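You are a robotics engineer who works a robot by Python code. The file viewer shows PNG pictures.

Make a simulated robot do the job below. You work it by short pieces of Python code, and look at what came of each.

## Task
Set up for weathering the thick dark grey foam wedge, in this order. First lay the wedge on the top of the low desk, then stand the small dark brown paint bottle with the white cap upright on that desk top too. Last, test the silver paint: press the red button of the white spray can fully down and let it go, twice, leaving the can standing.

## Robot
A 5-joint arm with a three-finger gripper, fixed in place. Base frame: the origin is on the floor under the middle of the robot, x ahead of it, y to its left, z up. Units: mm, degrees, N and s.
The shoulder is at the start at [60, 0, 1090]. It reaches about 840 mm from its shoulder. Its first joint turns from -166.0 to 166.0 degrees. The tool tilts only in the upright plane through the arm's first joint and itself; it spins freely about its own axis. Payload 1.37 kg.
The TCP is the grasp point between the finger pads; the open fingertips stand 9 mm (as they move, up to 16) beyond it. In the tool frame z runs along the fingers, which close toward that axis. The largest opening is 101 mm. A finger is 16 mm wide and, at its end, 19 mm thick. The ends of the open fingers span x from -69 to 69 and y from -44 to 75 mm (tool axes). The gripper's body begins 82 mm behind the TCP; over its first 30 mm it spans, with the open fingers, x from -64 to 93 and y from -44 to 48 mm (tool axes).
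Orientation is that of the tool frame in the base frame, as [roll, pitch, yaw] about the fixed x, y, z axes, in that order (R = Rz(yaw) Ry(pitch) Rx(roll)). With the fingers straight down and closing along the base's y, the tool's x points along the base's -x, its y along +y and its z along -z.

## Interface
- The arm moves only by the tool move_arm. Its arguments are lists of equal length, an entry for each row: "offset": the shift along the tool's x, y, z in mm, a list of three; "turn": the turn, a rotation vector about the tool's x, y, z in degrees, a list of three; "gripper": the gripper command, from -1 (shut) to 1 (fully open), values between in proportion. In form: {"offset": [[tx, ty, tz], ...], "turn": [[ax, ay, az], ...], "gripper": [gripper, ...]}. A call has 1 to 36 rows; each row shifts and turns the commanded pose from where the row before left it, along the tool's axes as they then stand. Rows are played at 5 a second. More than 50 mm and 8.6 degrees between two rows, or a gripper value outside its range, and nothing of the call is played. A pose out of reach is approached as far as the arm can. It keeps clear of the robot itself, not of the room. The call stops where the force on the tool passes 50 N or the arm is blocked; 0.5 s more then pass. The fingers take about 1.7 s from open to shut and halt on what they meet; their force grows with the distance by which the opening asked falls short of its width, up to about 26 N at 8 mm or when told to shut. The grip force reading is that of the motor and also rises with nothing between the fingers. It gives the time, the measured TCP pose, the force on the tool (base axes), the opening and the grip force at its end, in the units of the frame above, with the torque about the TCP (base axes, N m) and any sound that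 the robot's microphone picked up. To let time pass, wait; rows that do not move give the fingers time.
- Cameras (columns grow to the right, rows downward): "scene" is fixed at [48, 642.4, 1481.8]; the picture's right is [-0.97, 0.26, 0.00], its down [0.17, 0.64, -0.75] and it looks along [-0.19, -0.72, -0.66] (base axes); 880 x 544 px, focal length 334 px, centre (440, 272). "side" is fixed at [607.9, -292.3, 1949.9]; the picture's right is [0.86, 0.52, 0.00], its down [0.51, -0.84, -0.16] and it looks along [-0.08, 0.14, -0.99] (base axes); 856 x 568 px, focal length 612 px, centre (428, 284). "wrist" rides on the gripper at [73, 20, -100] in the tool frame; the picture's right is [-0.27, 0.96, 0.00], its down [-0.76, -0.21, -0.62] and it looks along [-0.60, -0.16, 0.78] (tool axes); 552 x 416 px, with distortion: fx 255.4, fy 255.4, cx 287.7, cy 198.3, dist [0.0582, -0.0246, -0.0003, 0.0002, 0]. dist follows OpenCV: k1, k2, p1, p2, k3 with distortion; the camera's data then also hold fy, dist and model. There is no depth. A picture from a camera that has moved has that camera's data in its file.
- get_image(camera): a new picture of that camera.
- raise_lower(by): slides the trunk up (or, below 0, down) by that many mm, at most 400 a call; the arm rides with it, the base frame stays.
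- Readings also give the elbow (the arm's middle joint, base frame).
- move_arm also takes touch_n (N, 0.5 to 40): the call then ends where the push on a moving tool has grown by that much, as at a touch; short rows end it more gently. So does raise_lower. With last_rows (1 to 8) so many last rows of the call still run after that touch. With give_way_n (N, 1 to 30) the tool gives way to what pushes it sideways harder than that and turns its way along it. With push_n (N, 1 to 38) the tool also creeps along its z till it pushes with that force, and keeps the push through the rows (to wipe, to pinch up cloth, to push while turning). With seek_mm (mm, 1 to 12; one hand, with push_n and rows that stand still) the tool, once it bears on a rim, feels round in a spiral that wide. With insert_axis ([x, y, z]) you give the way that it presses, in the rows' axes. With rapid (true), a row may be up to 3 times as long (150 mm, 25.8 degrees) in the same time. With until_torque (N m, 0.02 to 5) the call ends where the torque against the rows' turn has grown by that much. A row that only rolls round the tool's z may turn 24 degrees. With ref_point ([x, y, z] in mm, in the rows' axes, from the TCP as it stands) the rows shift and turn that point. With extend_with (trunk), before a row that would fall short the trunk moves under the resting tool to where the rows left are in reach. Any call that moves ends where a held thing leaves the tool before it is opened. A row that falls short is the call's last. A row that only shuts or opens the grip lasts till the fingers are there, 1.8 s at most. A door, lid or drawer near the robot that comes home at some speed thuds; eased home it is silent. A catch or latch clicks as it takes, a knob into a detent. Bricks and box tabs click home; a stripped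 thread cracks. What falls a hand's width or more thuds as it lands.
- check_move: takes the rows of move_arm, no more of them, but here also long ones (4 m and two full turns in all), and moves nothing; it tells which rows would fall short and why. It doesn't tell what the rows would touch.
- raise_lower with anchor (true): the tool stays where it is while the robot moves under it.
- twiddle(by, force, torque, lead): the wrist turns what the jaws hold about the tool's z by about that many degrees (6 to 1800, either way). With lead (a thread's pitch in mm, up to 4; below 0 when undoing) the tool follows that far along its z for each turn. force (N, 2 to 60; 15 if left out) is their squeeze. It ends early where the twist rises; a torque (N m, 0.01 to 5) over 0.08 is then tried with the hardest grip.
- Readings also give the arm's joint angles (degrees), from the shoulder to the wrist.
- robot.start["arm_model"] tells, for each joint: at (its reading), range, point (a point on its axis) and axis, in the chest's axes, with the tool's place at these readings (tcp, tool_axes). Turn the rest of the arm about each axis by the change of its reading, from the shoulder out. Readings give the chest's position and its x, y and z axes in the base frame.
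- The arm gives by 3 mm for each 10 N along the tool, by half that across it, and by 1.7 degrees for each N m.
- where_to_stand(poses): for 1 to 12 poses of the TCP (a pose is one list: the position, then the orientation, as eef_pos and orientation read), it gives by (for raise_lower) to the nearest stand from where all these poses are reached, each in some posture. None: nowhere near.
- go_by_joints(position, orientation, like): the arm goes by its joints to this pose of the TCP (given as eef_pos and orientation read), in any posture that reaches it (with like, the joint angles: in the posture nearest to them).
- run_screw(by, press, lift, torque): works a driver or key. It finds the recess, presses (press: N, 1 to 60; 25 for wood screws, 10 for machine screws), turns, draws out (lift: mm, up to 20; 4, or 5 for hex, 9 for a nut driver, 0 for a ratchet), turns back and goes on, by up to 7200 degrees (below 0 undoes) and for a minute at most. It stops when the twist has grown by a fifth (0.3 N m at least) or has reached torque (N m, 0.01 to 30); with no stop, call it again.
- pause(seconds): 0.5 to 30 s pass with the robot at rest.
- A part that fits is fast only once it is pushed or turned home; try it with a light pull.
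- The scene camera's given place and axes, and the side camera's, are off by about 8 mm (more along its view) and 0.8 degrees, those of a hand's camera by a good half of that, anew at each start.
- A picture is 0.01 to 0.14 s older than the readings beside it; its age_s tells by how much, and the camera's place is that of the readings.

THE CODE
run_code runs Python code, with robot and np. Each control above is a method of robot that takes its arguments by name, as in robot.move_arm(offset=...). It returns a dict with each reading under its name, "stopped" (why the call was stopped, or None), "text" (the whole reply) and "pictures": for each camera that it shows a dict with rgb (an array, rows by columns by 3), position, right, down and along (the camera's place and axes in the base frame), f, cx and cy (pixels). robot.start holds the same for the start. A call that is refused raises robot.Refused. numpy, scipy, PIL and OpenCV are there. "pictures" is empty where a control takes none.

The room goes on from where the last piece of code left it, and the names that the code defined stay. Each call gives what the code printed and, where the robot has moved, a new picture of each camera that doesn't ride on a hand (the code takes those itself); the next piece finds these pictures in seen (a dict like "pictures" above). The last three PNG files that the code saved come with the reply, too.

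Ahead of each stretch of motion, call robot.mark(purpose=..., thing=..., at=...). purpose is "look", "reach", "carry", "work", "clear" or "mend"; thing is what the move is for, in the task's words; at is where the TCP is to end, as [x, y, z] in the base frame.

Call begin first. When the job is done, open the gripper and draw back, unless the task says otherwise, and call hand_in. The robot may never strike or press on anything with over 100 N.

Request:
begin()

```text
The code runs in /workdir/runs/start0.
time_s: 0.0
eef_pos: [484.8, 0.2, 1042.7]
orientation: [179.6, 0.0, -180.0]
wrist_force: [-0.3, 0.9, 0.9]
moment: [0.0, 0.0, -0.01]
finger_gap: 98.5
finger_force: 0.1
joint angles: [-1.0, 27.9, 0.0, 91.9, 0.0, 60.6, 1.0]
elbow: [249.2, 2.9, 1371.8]
trunk travel left (down, up): [-489.0, 101.0]
chest position: [-8.6, -8.1, 1090.5]
chest axes: [[1.0, 0.0003, 0.0082], [-0.0004, 1.0, 0.0074], [-0.0082, -0.0074, 0.9999]]
at 0 s; pictures: scene, side
```

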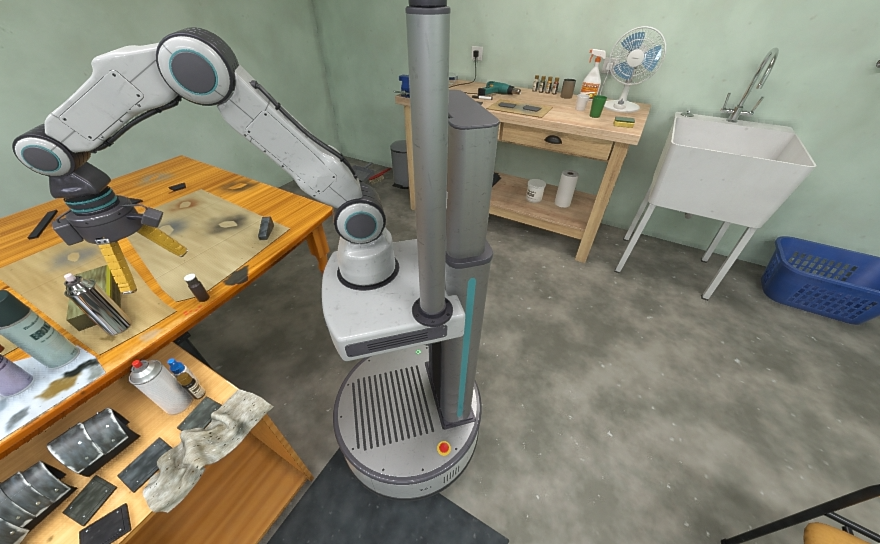

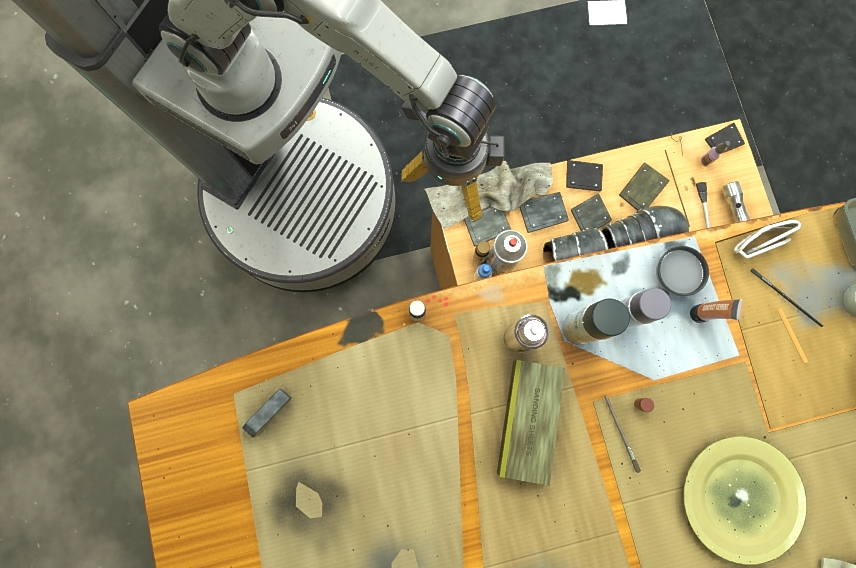

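```python
import cv2, pprint
from PIL import Image
s=robot.start
for k,v in s.items():
    if k!='pictures': print(k, v)
P={}
for c in ['scene','side','wrist']:
    r=robot.get_image(camera=c)
    P[c]=r['pictures'][c]
    print(c,{k:v for k,v in P[c].items() if k!='rgb'})
def crop(p,x0,y0,x1,y1,k,name):
    im=Image.fromarray(p['rgb'][y0:y1,x0:x1]).resize(((x1-x0)*k,(y1-y0)*k),Image.BICUBIC); im.save(name)
crop(P['side'],400,100,790,370,4,'a.png')
crop(P['scene'],0,180,330,544,4,'b.png')
crop(P['wrist'],0,0,552,416,2,'c.png')
```

```text
stopped None
text time_s: 0.0
eef_pos: [484.8, 0.2, 1042.7]
orientation: [179.6, 0.0, -180.0]
wrist_force: [-0.3, 0.9, 0.9]
moment: [0.0, 0.0, -0.01]
finger_gap: 98.5
finger_force: 0.1
joint angles: [-1.0, 27.9, 0.0, 91.9, 0.0, 60.6, 1.0]
elbow: [249.2, 2.9, 1371.8]
trunk travel left (down, up): [-489.0, 101.0]
chest position: [-8.6, -8.1, 1090.5]
chest axes: [[1.0, 0.0003, 0.0082], [-0.0004, 1.0, 0.0074], [-0.0082, -0.0074, 0.9999]]
time_s 0.0
eef_pos [484.8, 0.2, 1042.7]
orientation [179.6, 0.0, -180.0]
wrist_force [-0.3, 0.9, 0.9]
moment [0.0, 0.0, -0.01]
finger_gap 98.5
finger_force 0.1
joint angles [-1.0, 27.9, 0.0, 91.9, 0.0, 60.6, 1.0]
elbow [249.2, 2.9, 1371.8]
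trunk travel left (down, up) [-489.0, 101.0]
chest position [-8.6, -8.1, 1090.5]
chest axes [[1.0, 0.0003, 0.0082], [-0.0004, 1.0, 0.0074], [-0.0082, -0.0074, 0.9999]]
arm_model {'at': [-1.02, 27.91, 0.0, 91.89, 0.0, 60.59, 0.99], 'range': [[-164.0, 164.0], [-84.0, 118.0], [0.0, 0.0], [2.0, 147.0], [0.0, 0.0], [-115.0, 115.0], [-172.0, 172.0]], 'point': [[67.7, 6.9, -158.1], [68.9, 8.1, -1.7], [117.1, 9.6, 87.4], [260.3, 13.5, 278.7], [350.7, 15.0, 266.5], [505.2, 17.1, 176.2], [504.2, 16.6, 106.3]], 'axis': [[-0.0082, -0.0074, -0.9999], [-0.0178, 0.9998, -0.0072], [0.0, 0.0, 0.0], [-0.0178, 0.9998, -0.0072], [0.0, 0.0, 0.0], [-0.0178, 0.9998, -0.0072], [-0.0151, -0.0075, -0.9999]], 'slides': [False, False, False, False, False, False, False], 'tcp': [501.7, 15.4, -58.6], 'tool_axes': [[-0.9999, -0.0004, 0.0151], [-0.0005, 1.0, -0.0075], [-0.0151, -0.0075, -0.9999]]}
scene {'position': array([  48. ,  642.4, 1481.8]), 'right': array([-0.9669,  0.2552,  0.    ]), 'down': array([ 0.1696,  0.6426, -0.7472]), 'along': array([-0.1907, -0.7224, -0.6646]), 'f': 333.8, 'cx': 440.0, 'cy': 272.0, 'age_s': 0.046}
side {'position': array([ 607.9, -292.3, 1949.9]), 'right': array([0.8553, 0.5181, 0.    ]), 'down': array([ 0.5116, -0.8444, -0.1589]), 'along': array([-0.0823,  0.1359, -0.9873]), 'f': 611.7, 'cx': 428.0, 'cy': 284.0, 'age_s': 0.033}
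wrist {'position': array([ 411.8,   20. , 1140.6]), 'right': array([0.2637, 0.9646, 0.0074]), 'down': array([ 0.755 , -0.211 ,  0.6208]), 'along': array([ 0.6004, -0.1581, -0.7839]), 'f': 255.4, 'cx': 287.7, 'cy': 198.3, 'fy': 255.4, 'dist': array([ 0.0582, -0.0246, -0.0003,  0.0002,  0.    ]), 'model': 'radial', 'age_s': 0.021}
at 0 s; pictures: a.png, b.png, c.png
```

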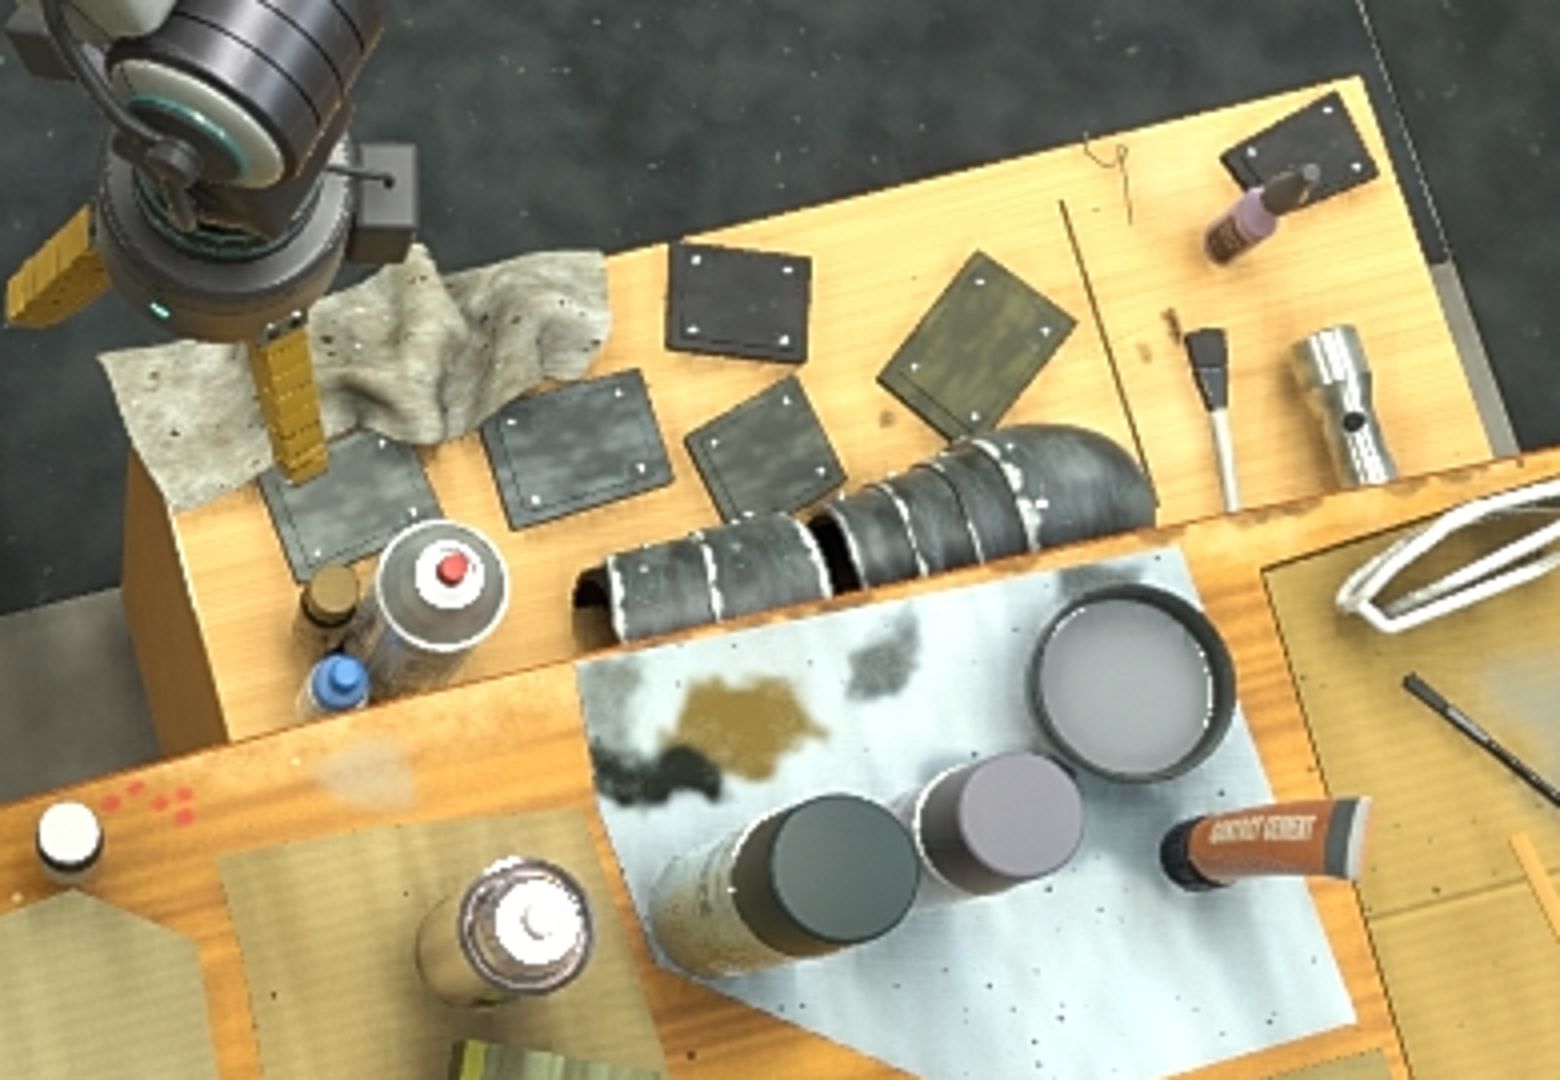

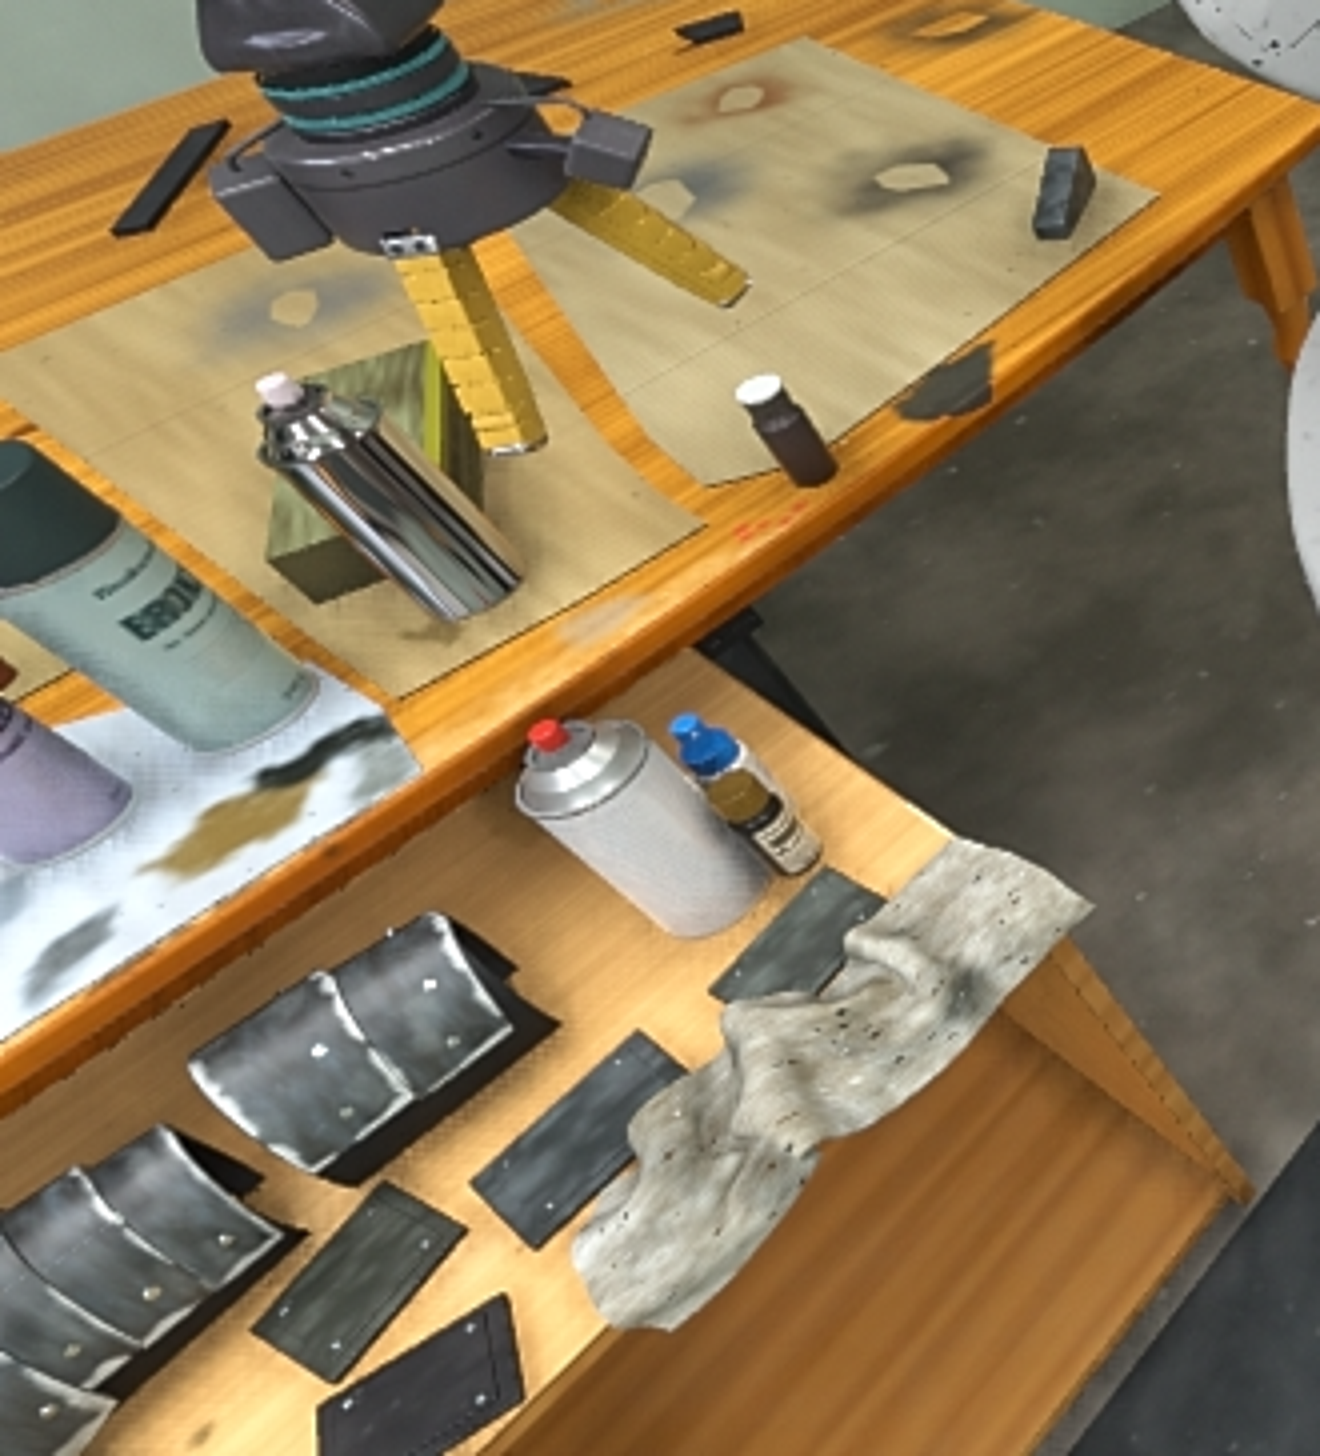

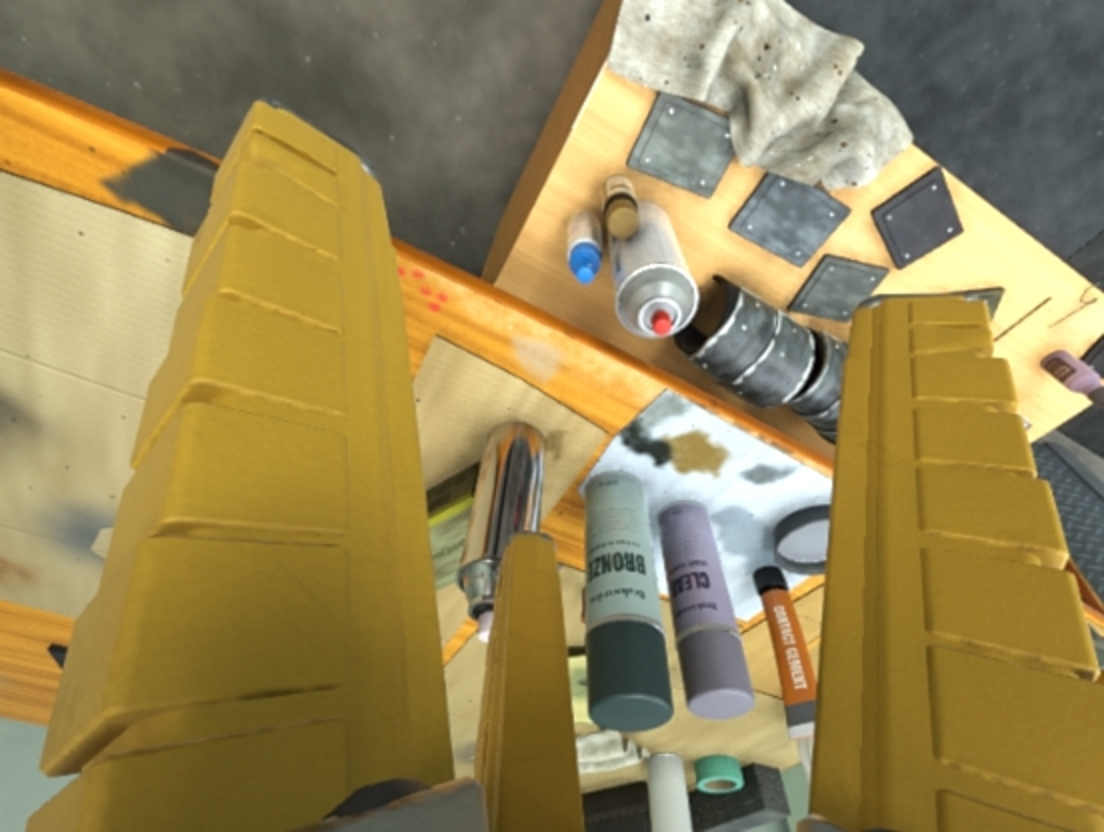

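```python
from PIL import ImageDraw
def avg(c,n=6):
    ims=[robot.get_image(camera=c)['pictures'][c] for _ in range(n)]
    p=dict(ims[-1]); p['rgb']=np.mean([i['rgb'].astype(float) for i in ims],0).round().astype(np.uint8); return p
def gcrop(p,x0,y0,x1,y1,k,name=None,step=10,pts=None,gamma=1.0):
    a=p['rgb'][y0:y1,x0:x1]
    if gamma!=1: a=(255*(a/255.)**gamma).astype(np.uint8)
    im=Image.fromarray(a).resize(((x1-x0)*k,(y1-y0)*k),Image.BICUBIC)
    d=ImageDraw.Draw(im)
    for x in range((x0//step+1)*step,x1,step):
        X=(x-x0+0.5)*k; d.line([X,0,X,8],fill=(255,0,0)); d.text((X+2,8),str(x),fill=(255,0,0))
        for y in range((y0//step+1)*step,y1,step):
            Y=(y-y0+0.5)*k; d.ellipse([X-1,Y-1,X+1,Y+1],fill=(255,0,255))
    for y in range((y0//step+1)*step,y1,step):
        Y=(y-y0+0.5)*k; d.line([0,Y,8,Y],fill=(255,0,0)); d.text((10,Y-5),str(y),fill=(255,0,0))
    if pts is not None:
        for u,v in pts:
            X=(u-x0+0.5)*k;Y=(v-y0+0.5)*k; d.ellipse([X-2,Y-2,X+2,Y+2],outline=(0,255,0))
    if name: im.save(name)
    return im
for c in P: P[c]=avg(c,3)
gcrop(P['side'],230,375,310,450,12,'a.png')
gcrop(P['scene'],245,205,290,250,20,'b.png')
gcrop(P['scene'],0,140,340,320,4,'c.png',step=20)
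print(robot.get_image(camera='side')['text'])
```

```text
taken
at 0 s; pictures: a.png, b.png, c.png
```

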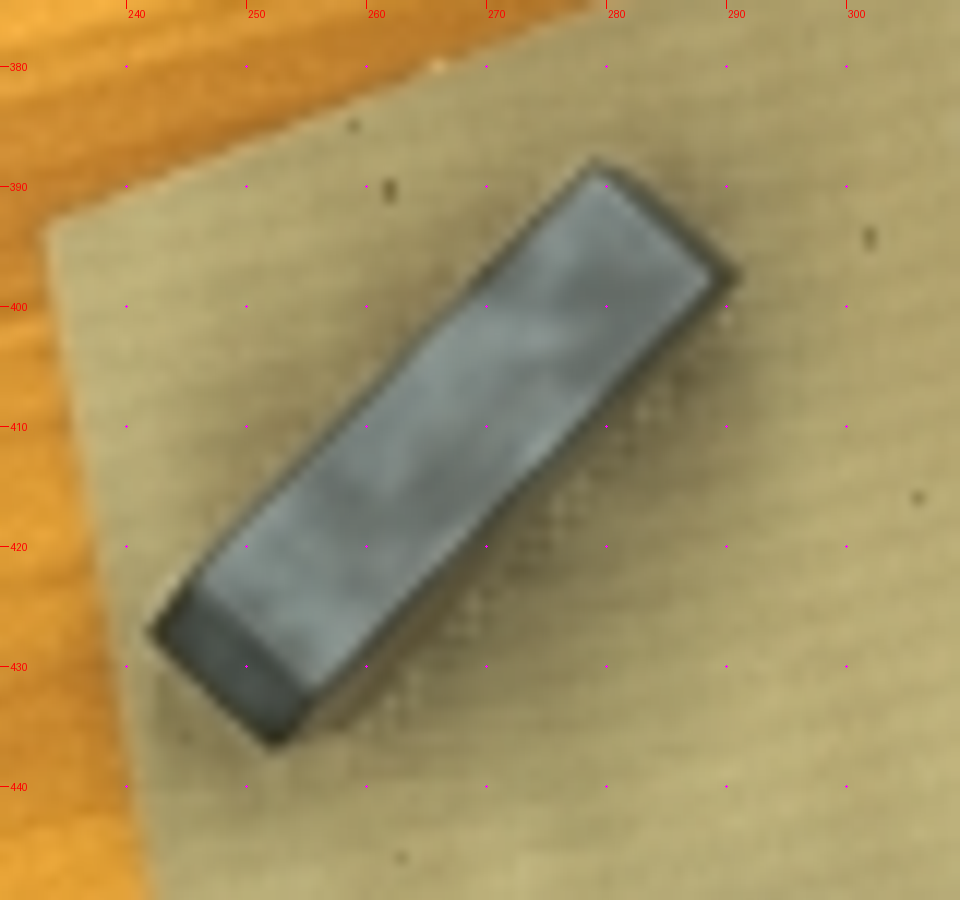

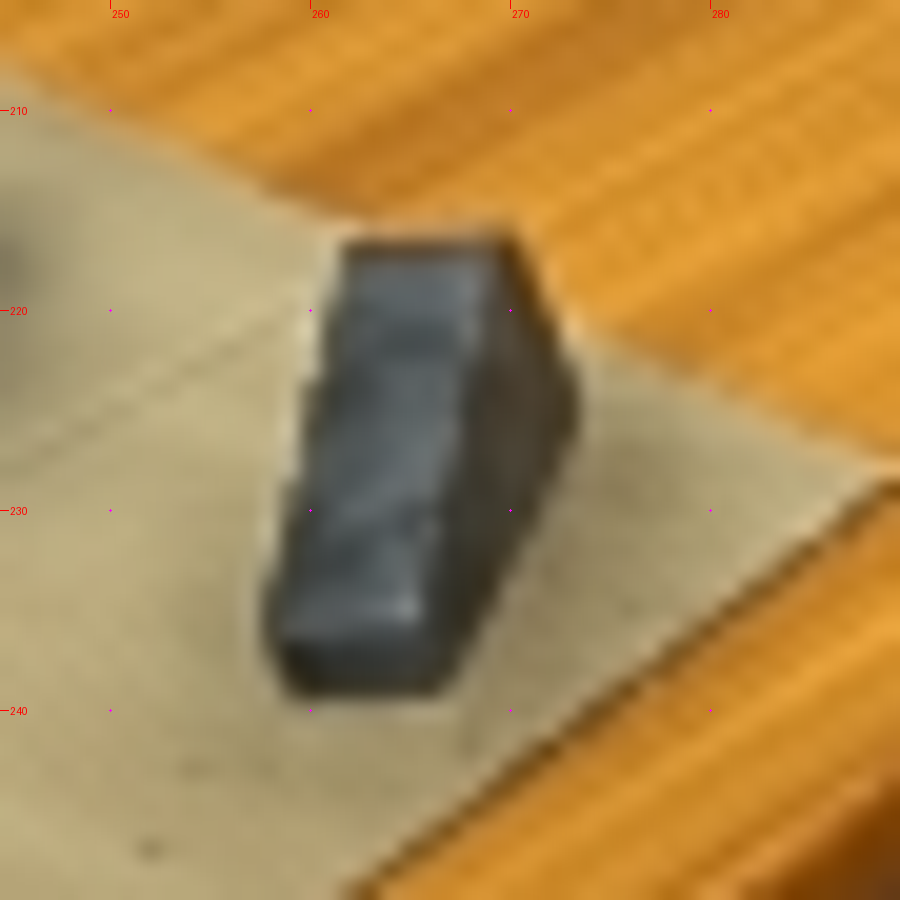

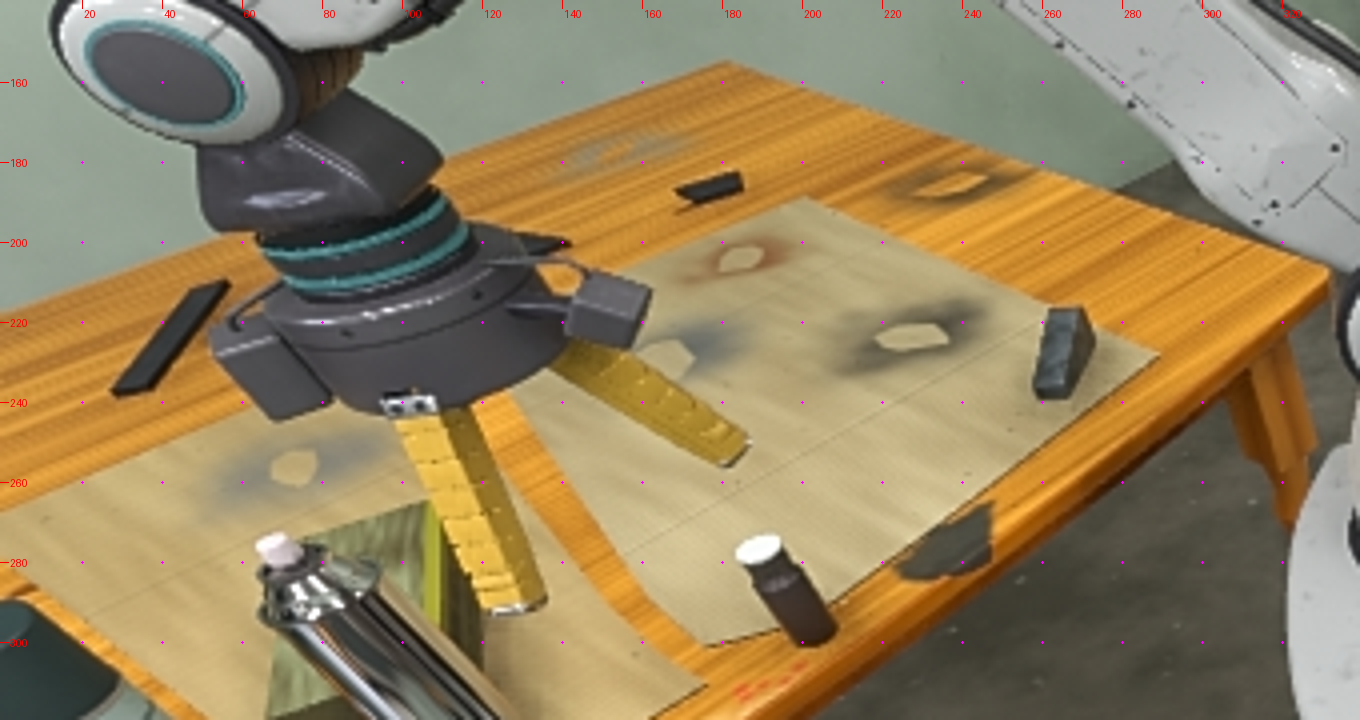

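```python
gcrop(P['side'],400,150,620,350,7,'a.png')
gcrop(P['scene'],50,320,280,544,6,'b.png')
gcrop(P['wrist'],190,0,552,260,4,'c.png',step=20)
```

```text
at 0 s; pictures: a.png, b.png, c.png
```

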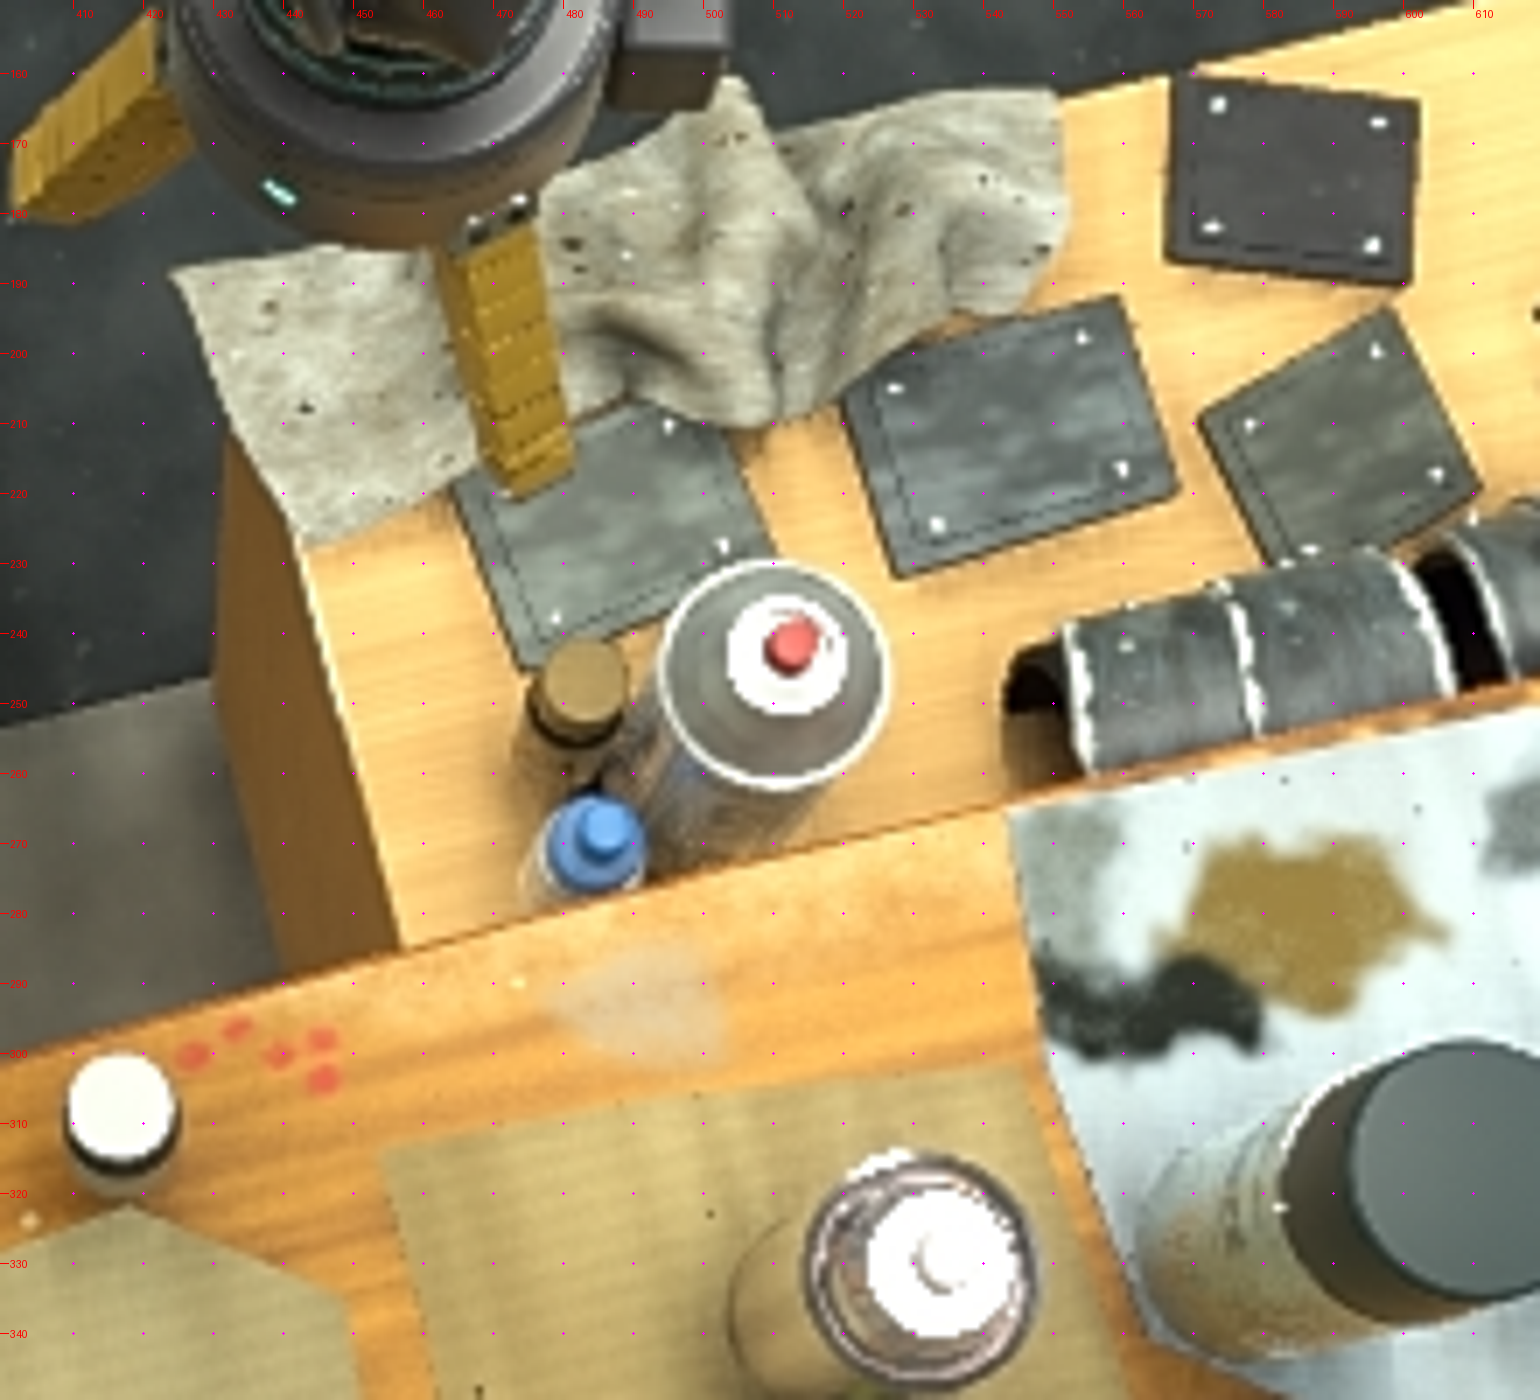

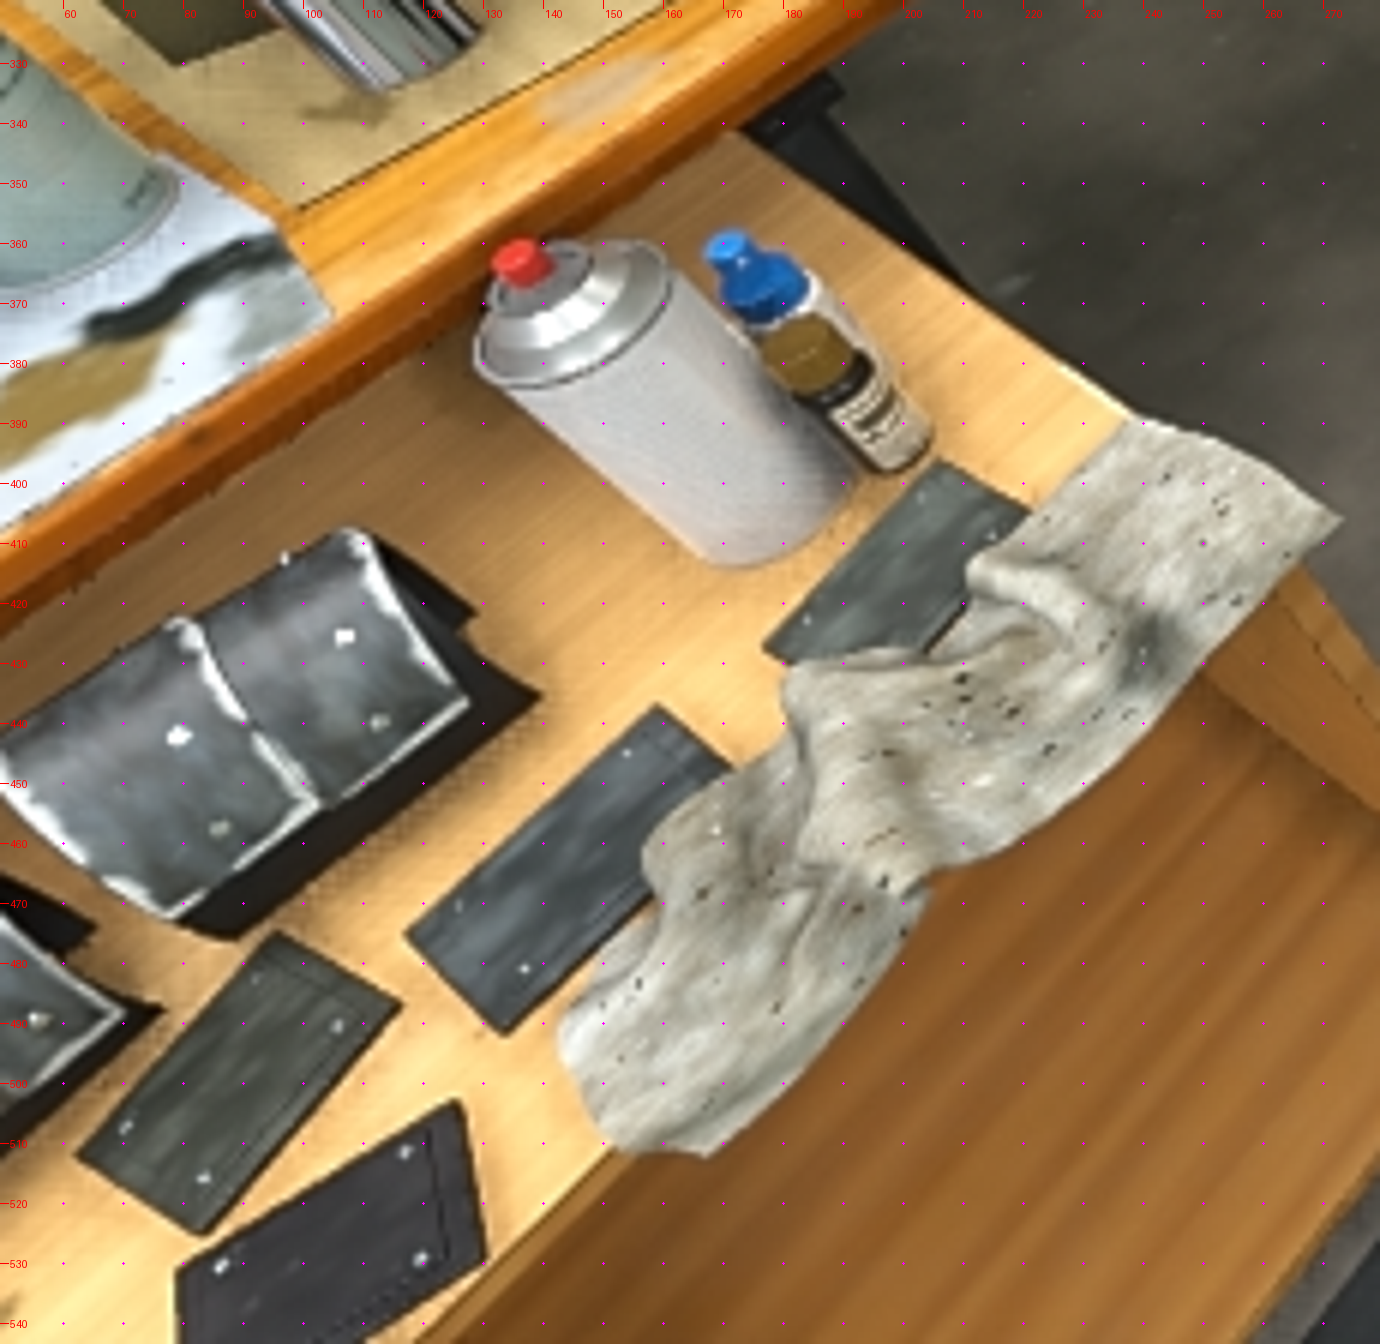

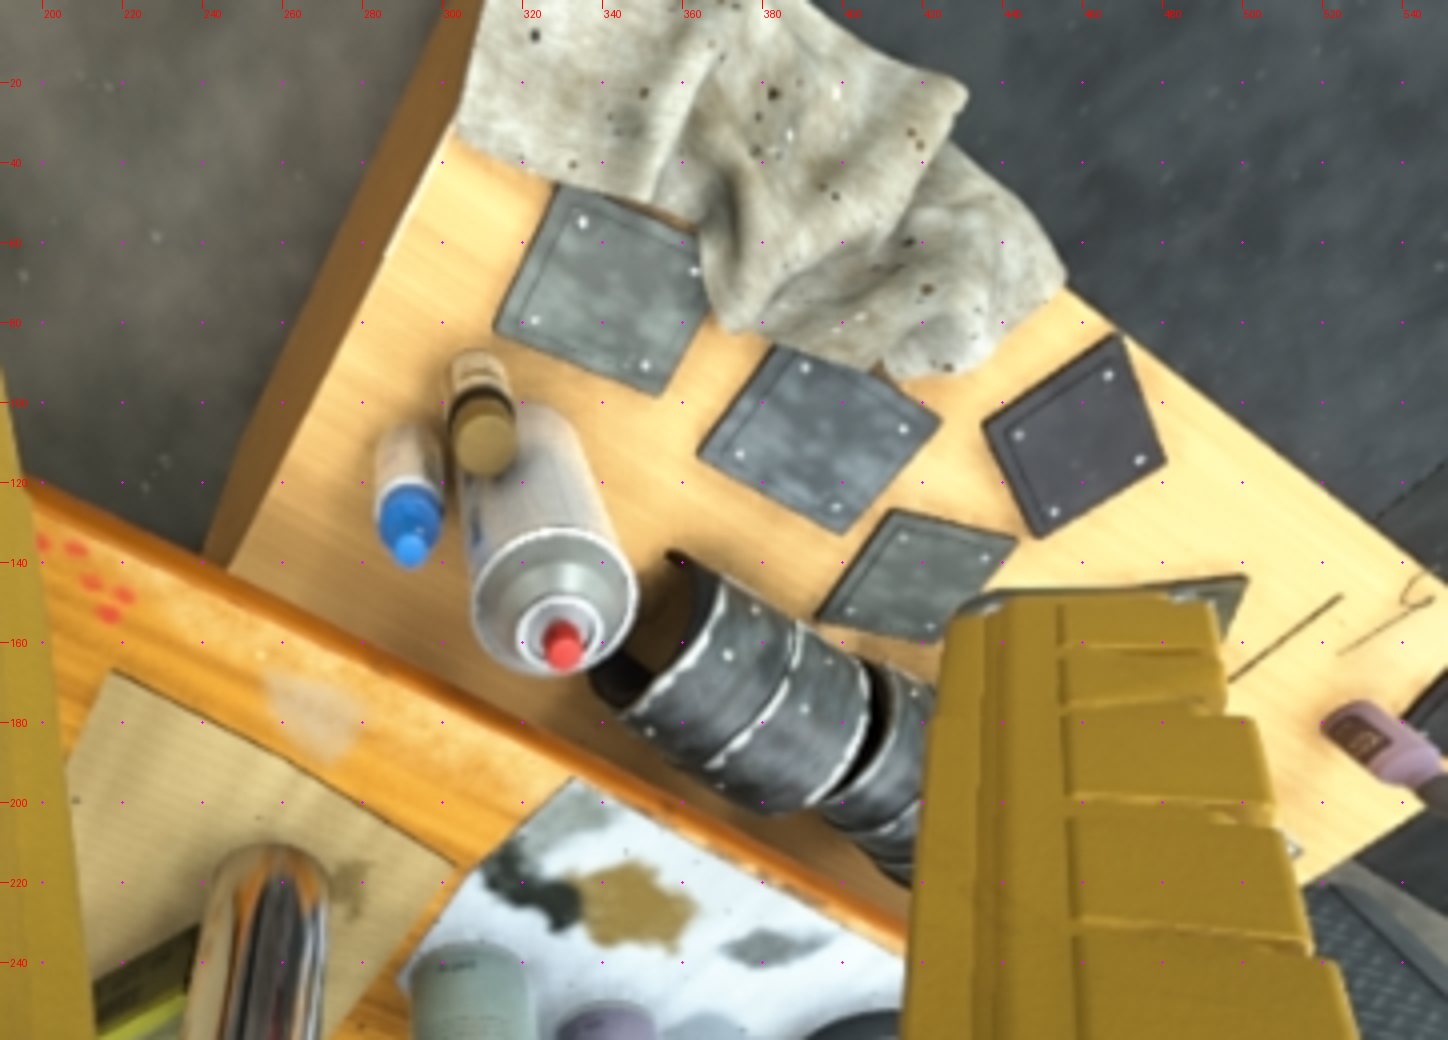

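```python
from scipy.spatial.transform import Rotation as Rot
from scipy.optimize import least_squares
def cv(X,Y,x0,y0,k): return (X/k+x0-0.5,Y/k+y0-0.5)
S=lambda X,Y:cv(X,Y,400,150,7); C=lambda X,Y:cv(X,Y,50,320,6); W=lambda X,Y:cv(X,Y,190,0,4); C2=lambda X,Y:cv(X,Y,0,140,4)
V={'side':P['side'],'scene':P['scene'],'w0':P['wrist']}
obs={}
def add(n,side=None,scene=None,w0=None,**k):
    d=obs.setdefault(n,{})
    for a,b in dict(side=side,scene=scene,w0=w0,**k).items():
        if b is not None: d[a]=b
add('dA1',S(555,617),C(921,502),W(535,319)); add('dA2',S(724,545),C(807,621),W(645,365)); add('dA3',S(668,426),None,W(695,271))
add('dB1',S(937,525),C(627,752),W(740,454)); add('dB2',S(1122,468),C(459,905),W(836,506)); add('dB3',S(1082,338),C(525,968),W(903,429)); add('dB4',S(895,387),None,W(805,367))
add('dC1',S(1250,425),C(337,1025),W(903,538)); add('dC2',S(1376,350),C(203,1178),W(985,557)); add('dC3',S(1438,474),C(126,1127),W(930,626)); add('dC4',S(1311,549),C(256,979),W(850,610))
add('dD1',S(1213,227),C(406,1152),W(1019,435)); add('dD2',S(1218,104),C(420,1259),W(1108,374)); add('dD3',S(1372,245),C(221,1267),W(1054,511)); add('dD4',S(1379,122),None,W(1140,460))
add('button',S(795,640),C(517,254),W(564,654)); add('blue',S(602,828),C(729,243),W(409,551))
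add('t1',S(380,1150),C2(707,686),W(114,669)); add('t2',S(1005,808),C(332,315),W(573,778))
add('t3',S(322,1080),None,W(108,614)); add('t4',S(322,1040),None,W(124,595)); add('t5',S(237,1028),None,W(76,549))
add('t6',cv(43,228,230,375,12),C2(1160,355)); add('cap',S(120,1105),C2(759,547)); add('t7',S(347,1300),C2(706,646)); add('t8',(128.3,403),C2(1330,270)); add('t9',(308.5,500),C2(912,336))
corr={'side':np.zeros(6),'scene':np.zeros(6),'wrist':np.zeros(6)}
def kind(p): return 'wrist' if 'dist' in p else ('side' if p['f']>500 else 'scene')
def cam(p,cr=None):
    c=(cr or corr)[kind(p)]
    R=np.array([p['right'],p['down'],p['along']]).T
    u,_,vt=np.linalg.svd(R); R=u@vt
    return np.array(p['position'])+R@c[:3], R@Rot.from_rotvec(np.radians(c[3:])).as_matrix()
def proj(p,X,cr=None):
    o,R=cam(p,cr); q=(np.asarray(X,float)-o)@R; x=q[...,0]/q[...,2]; y=q[...,1]/q[...,2]
    if 'dist' in p:
        k1,k2,p1,p2,k3=p['dist']; r=x*x+y*y; g=1+k1*r+k2*r*r
        x,y=x*g+2*p1*x*y+p2*(r+2*x*x), y*g+p1*(r+2*y*y)+2*p2*x*y
    return np.stack([p['f']*x+p['cx']-0.5,p.get('fy',p['f'])*y+p['cy']-0.5],-1)
def ray(p,uv):
    o,R=cam(p); x=(uv[0]+0.5-p['cx'])/p['f']; y=(uv[1]+0.5-p['cy'])/p['f']
    if 'dist' in p:
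        x,y=cv2.undistortPoints(np.array([[[x,y]]],float),np.eye(3),np.array(p['dist']))[0,0]
    d=R@np.array([x,y,1]); return o,d/np.linalg.norm(d)
def atz(p,uv,z):
    o,d=ray(p,uv); return o+d*(z-o[2])/d[2]
def tri(l):
    A=np.zeros((3,3));b=np.zeros(3)
    for p,uv in l:
        o,d=ray(p,uv); M=np.eye(3)-np.outer(d,d); A+=M;b+=M@o
    return np.linalg.solve(A,b)
def BA(extra=None,verbose=True):
    global corr,PT
    names=list(obs); X0=np.array([tri([(V[v],uv) for v,uv in obs[n].items()]) for n in names])
    def un(x): return {'side':x[:6],'scene':x[6:12],'wrist':x[12:18]},x[18:20],x[20:].reshape(-1,3)
    def res(x):
        cr,h,X=un(x); r=[]
        for k,sc in (('side',1),('scene',1),('wrist',.55)): r+=list(cr[k]/(np.array([5,5,8,.5,.5,.5])*sc))
        for n,Xi in zip(names,X):
            for v,uv in obs[n].items(): r+=list((proj(V[v],Xi,cr)-uv)/0.4)
            if n[0]=='t': r.append((Xi[2]-h[0])/1)
            if n[0]=='d': r.append((Xi[2]-h[1])/1)
        if extra: r+=list(extra(dict(zip(names,X)),h,cr))
        return np.array(r)
    x0=np.r_[corr['side'],corr['scene'],corr['wrist'],800,650,X0.ravel()]
    so=least_squares(res,x0,loss='soft_l1',x_scale='jac'); corr,h,X=un(so.x); PT=dict(zip(names,X))
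    print(so.cost,h,{k:v.round(2) for k,v in corr.items()})
    if verbose:
        for n in names: print(n,PT[n].round(1),{v:(proj(V[v],PT[n])-uv).round(1).tolist() for v,uv in obs[n].items()})
    return h
np.set_printoptions(suppress=True,precision=2)
h=BA()
```

```text
12.95370142400729 [783.2  615.02] {'side': array([-0.61, -0.53,  0.23,  0.18,  0.68,  0.09]), 'scene': array([ 0.17, -1.52, -0.8 , -0.12,  0.21,  0.09]), 'wrist': array([ 0.24, -0.01,  1.3 ,  0.2 , -0.22, -0.68])}
dA1 [552.3  52.6 614.6] {'side': [0.1, -0.0], 'scene': [0.2, -0.8], 'w0': [0.3, 0.1]}
dA2 [586.5 100.7 614.7] {'side': [-0.1, 0.1], 'scene': [-0.1, -0.2], 'w0': [0.3, -0.0]}
dA3 [551.3 126.1 614.9] {'side': [0.0, -0.1], 'w0': [-0.1, 0.0]}
dB1 [642.1 142.1 615.2] {'side': [0.0, 0.0], 'scene': [-0.2, 0.0], 'w0': [-0.1, -0.2]}
dB2 [684.2 189.5 615.3] {'side': [0.1, 0.1], 'scene': [0.2, 0.0], 'w0': [0.0, 0.0]}
dB3 [651.4 220.8 615.2] {'side': [-0.1, -0.0], 'scene': [-0.1, 0.1], 'w0': [-0.1, -0.0]}
dB4 [607.9 174.7 615.1] {'side': [-0.1, 0.2], 'w0': [0.2, -0.0]}
dC1 [712.3 223.8 615. ] {'side': [-0.1, -0.1], 'scene': [-0.1, 0.0], 'w0': [-0.1, -0.0]}
dC2 [735.7 266.7 615.2] {'side': [0.1, 0.2], 'scene': [0.3, 0.1], 'w0': [0.1, 0.1]}
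dC3 [772.  240.8 614.8] {'side': [-0.2, -0.0], 'scene': [-0.2, -0.0], 'w0': [-0.0, -0.1]}
dC4 [749.3 197.7 614.8] {'side': [0.1, 0.1], 'scene': [-0.1, -0.2], 'w0': [0.1, -0.2]}
dD1 [669.9 276.1 615. ] {'side': [0.0, -0.1], 'scene': [-0.1, 0.0], 'w0': [-0.1, -0.1]}
dD2 [650.9 313.6 615.2] {'side': [-0.1, -0.1], 'scene': [0.2, 0.1], 'w0': [-0.0, 0.4]}
dD3 [717.3 297.9 615.1] {'side': [0.1, -0.2], 'scene': [0.0, 0.0], 'w0': [-0.1, 0.0]}
dD4 [699.5 335.6 615.1] {'side': [0.1, 0.0], 'w0': [-0.0, -0.1]}
button [619.4  31.6 804.5] {'side': [-0.2, 0.1], 'scene': [-0.0, 0.0], 'w0': [0.1, 0.0]}
blue [600.2 -23.2 724.1] {'side': [0.1, -0.0], 'scene': [-0.2, 0.0], 'w0': [-0.1, -0.2]}
t1 [ 593.4 -145.1  782.7] {'side': [0.1, -0.1], 'scene': [0.0, -0.1], 'w0': [-0.1, 0.1]}
t2 [694.4  26.4 784.1] {'side': [0.4, 0.2], 'scene': [0.4, 0.0], 'w0': [0.1, -0.1]}
t3 [ 569.9 -136.8  782.9] {'side': [0.0, -0.1], 'w0': [-0.1, 0.1]}
t4 [ 564.  -127.3  782.9] {'side': [-0.1, -0.1], 'w0': [-0.0, 0.1]}
t5 [ 542.2 -136.6  782.9] {'side': [-0.1, -0.1], 'w0': [0.0, 0.1]}
t6 [ 315.8 -487.7  783.1] {'side': [-0.0, -0.0], 'scene': [-0.1, 0.0]}
cap [ 531.8 -180.3  867.5] {'side': [0.0, 0.0], 'scene': [0.0, -0.0]}
t7 [ 606.  -185.8  783.2] {'side': [-0.4, 0.0], 'scene': [-0.4, 0.2]}
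t8 [ 159.3 -602.3  783.3] {'side': [0.1, 0.0], 'scene': [0.3, -0.2]}
t9 [ 540.3 -575.9  783.7] {'side': [0.0, 0.1], 'scene': [0.1, 0.4]}
at 0 s; pictures: none, as the robot has not moved
```

```python
def ortho(p,z,x0,x1,y0,y1,k=2,name=None,step=50):
    xs=np.arange(x0,x1,1/k); ys=np.arange(y1,y0,-1/k)
    X,Y=np.meshgrid(xs,ys); uv=proj(p,np.stack([X,Y,np.full_like(X,z)],-1)).astype(np.float32)
    im=Image.fromarray(cv2.remap(p['rgb'],uv[...,0],uv[...,1],cv2.INTER_CUBIC)); d=ImageDraw.Draw(im)
    for x in range(-(-x0//step)*step,x1,step):
        d.text(((x-x0)*k+2,2),str(x),fill=(255,0,0))
        for y in range(-(-y0//step)*step,y1,step):
            a,b=(x-x0)*k,(y1-y)*k; d.line([a-4,b,a+4,b],fill=(255,0,255)); d.line([a,b-4,a,b+4],fill=(255,0,255))
    for y in range(-(-y0//step)*step,y1,step): d.text((2,(y1-y)*k),str(y),fill=(255,0,0))
    if name: im.save(name)
    return im
ortho(P['side'],608,420,1120,-100,600,2,'a.png'); ortho(P['scene'],608,420,1120,-100,600,2,'b.png')
Sw=lambda X,Y:cv(X,Y,230,375,12); Cw=lambda X,Y:cv(X,Y,245,205,20)
for n,a,b in [('thin1',Sw(597,158),Cw(425,630)),('thin2',Sw(738,277),Cw(265,630)),('thick1',Sw(190,578),Cw(510,237)),('thick2',Sw(322,700),Cw(345,240)),('end1',Sw(146,630),Cw(510,237)),('end2',Sw(277,750),Cw(345,240)),('end1b',Sw(146,630),Cw(585,400))]:
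    X=tri([(P['side'],a),(P['scene'],b)]); print(n,X,proj(P['side'],X)-a,proj(P['scene'],X)-b)
for b in [Cw(585,410),Cw(445,700),Cw(287,700)]: print(atz(P['scene'],b,783))
gcrop(P['scene'],175,265,220,310,20,'c.png')
```

```text
thin1 [ 386.54 -432.59  799.35] [-0.25 -0.02] [-0.12  0.07]
thin2 [ 413.93 -437.01  800.45] [-0.99 -0.09] [-0.48  0.28]
thick1 [ 372.78 -512.44  827.4 ] [-0.97 -0.1 ] [-0.42  0.26]
thick2 [ 400.17 -516.57  829.04] [-0.68 -0.06] [-0.3   0.18]
end1 [ 372.9  -521.79  823.32] [0.48 0.05] [ 0.2  -0.13]
end2 [ 400.23 -525.59  825.22] [0.86 0.07] [ 0.37 -0.22]
end1b [ 368.82 -527.56  786.23] [2.66 0.23] [ 1.13 -0.73]
[ 373.59 -525.4   783.  ]
[ 388.44 -435.32  783.  ]
[ 415.32 -442.47  783.  ]
at 0 s; pictures: a.png, b.png, c.png
```

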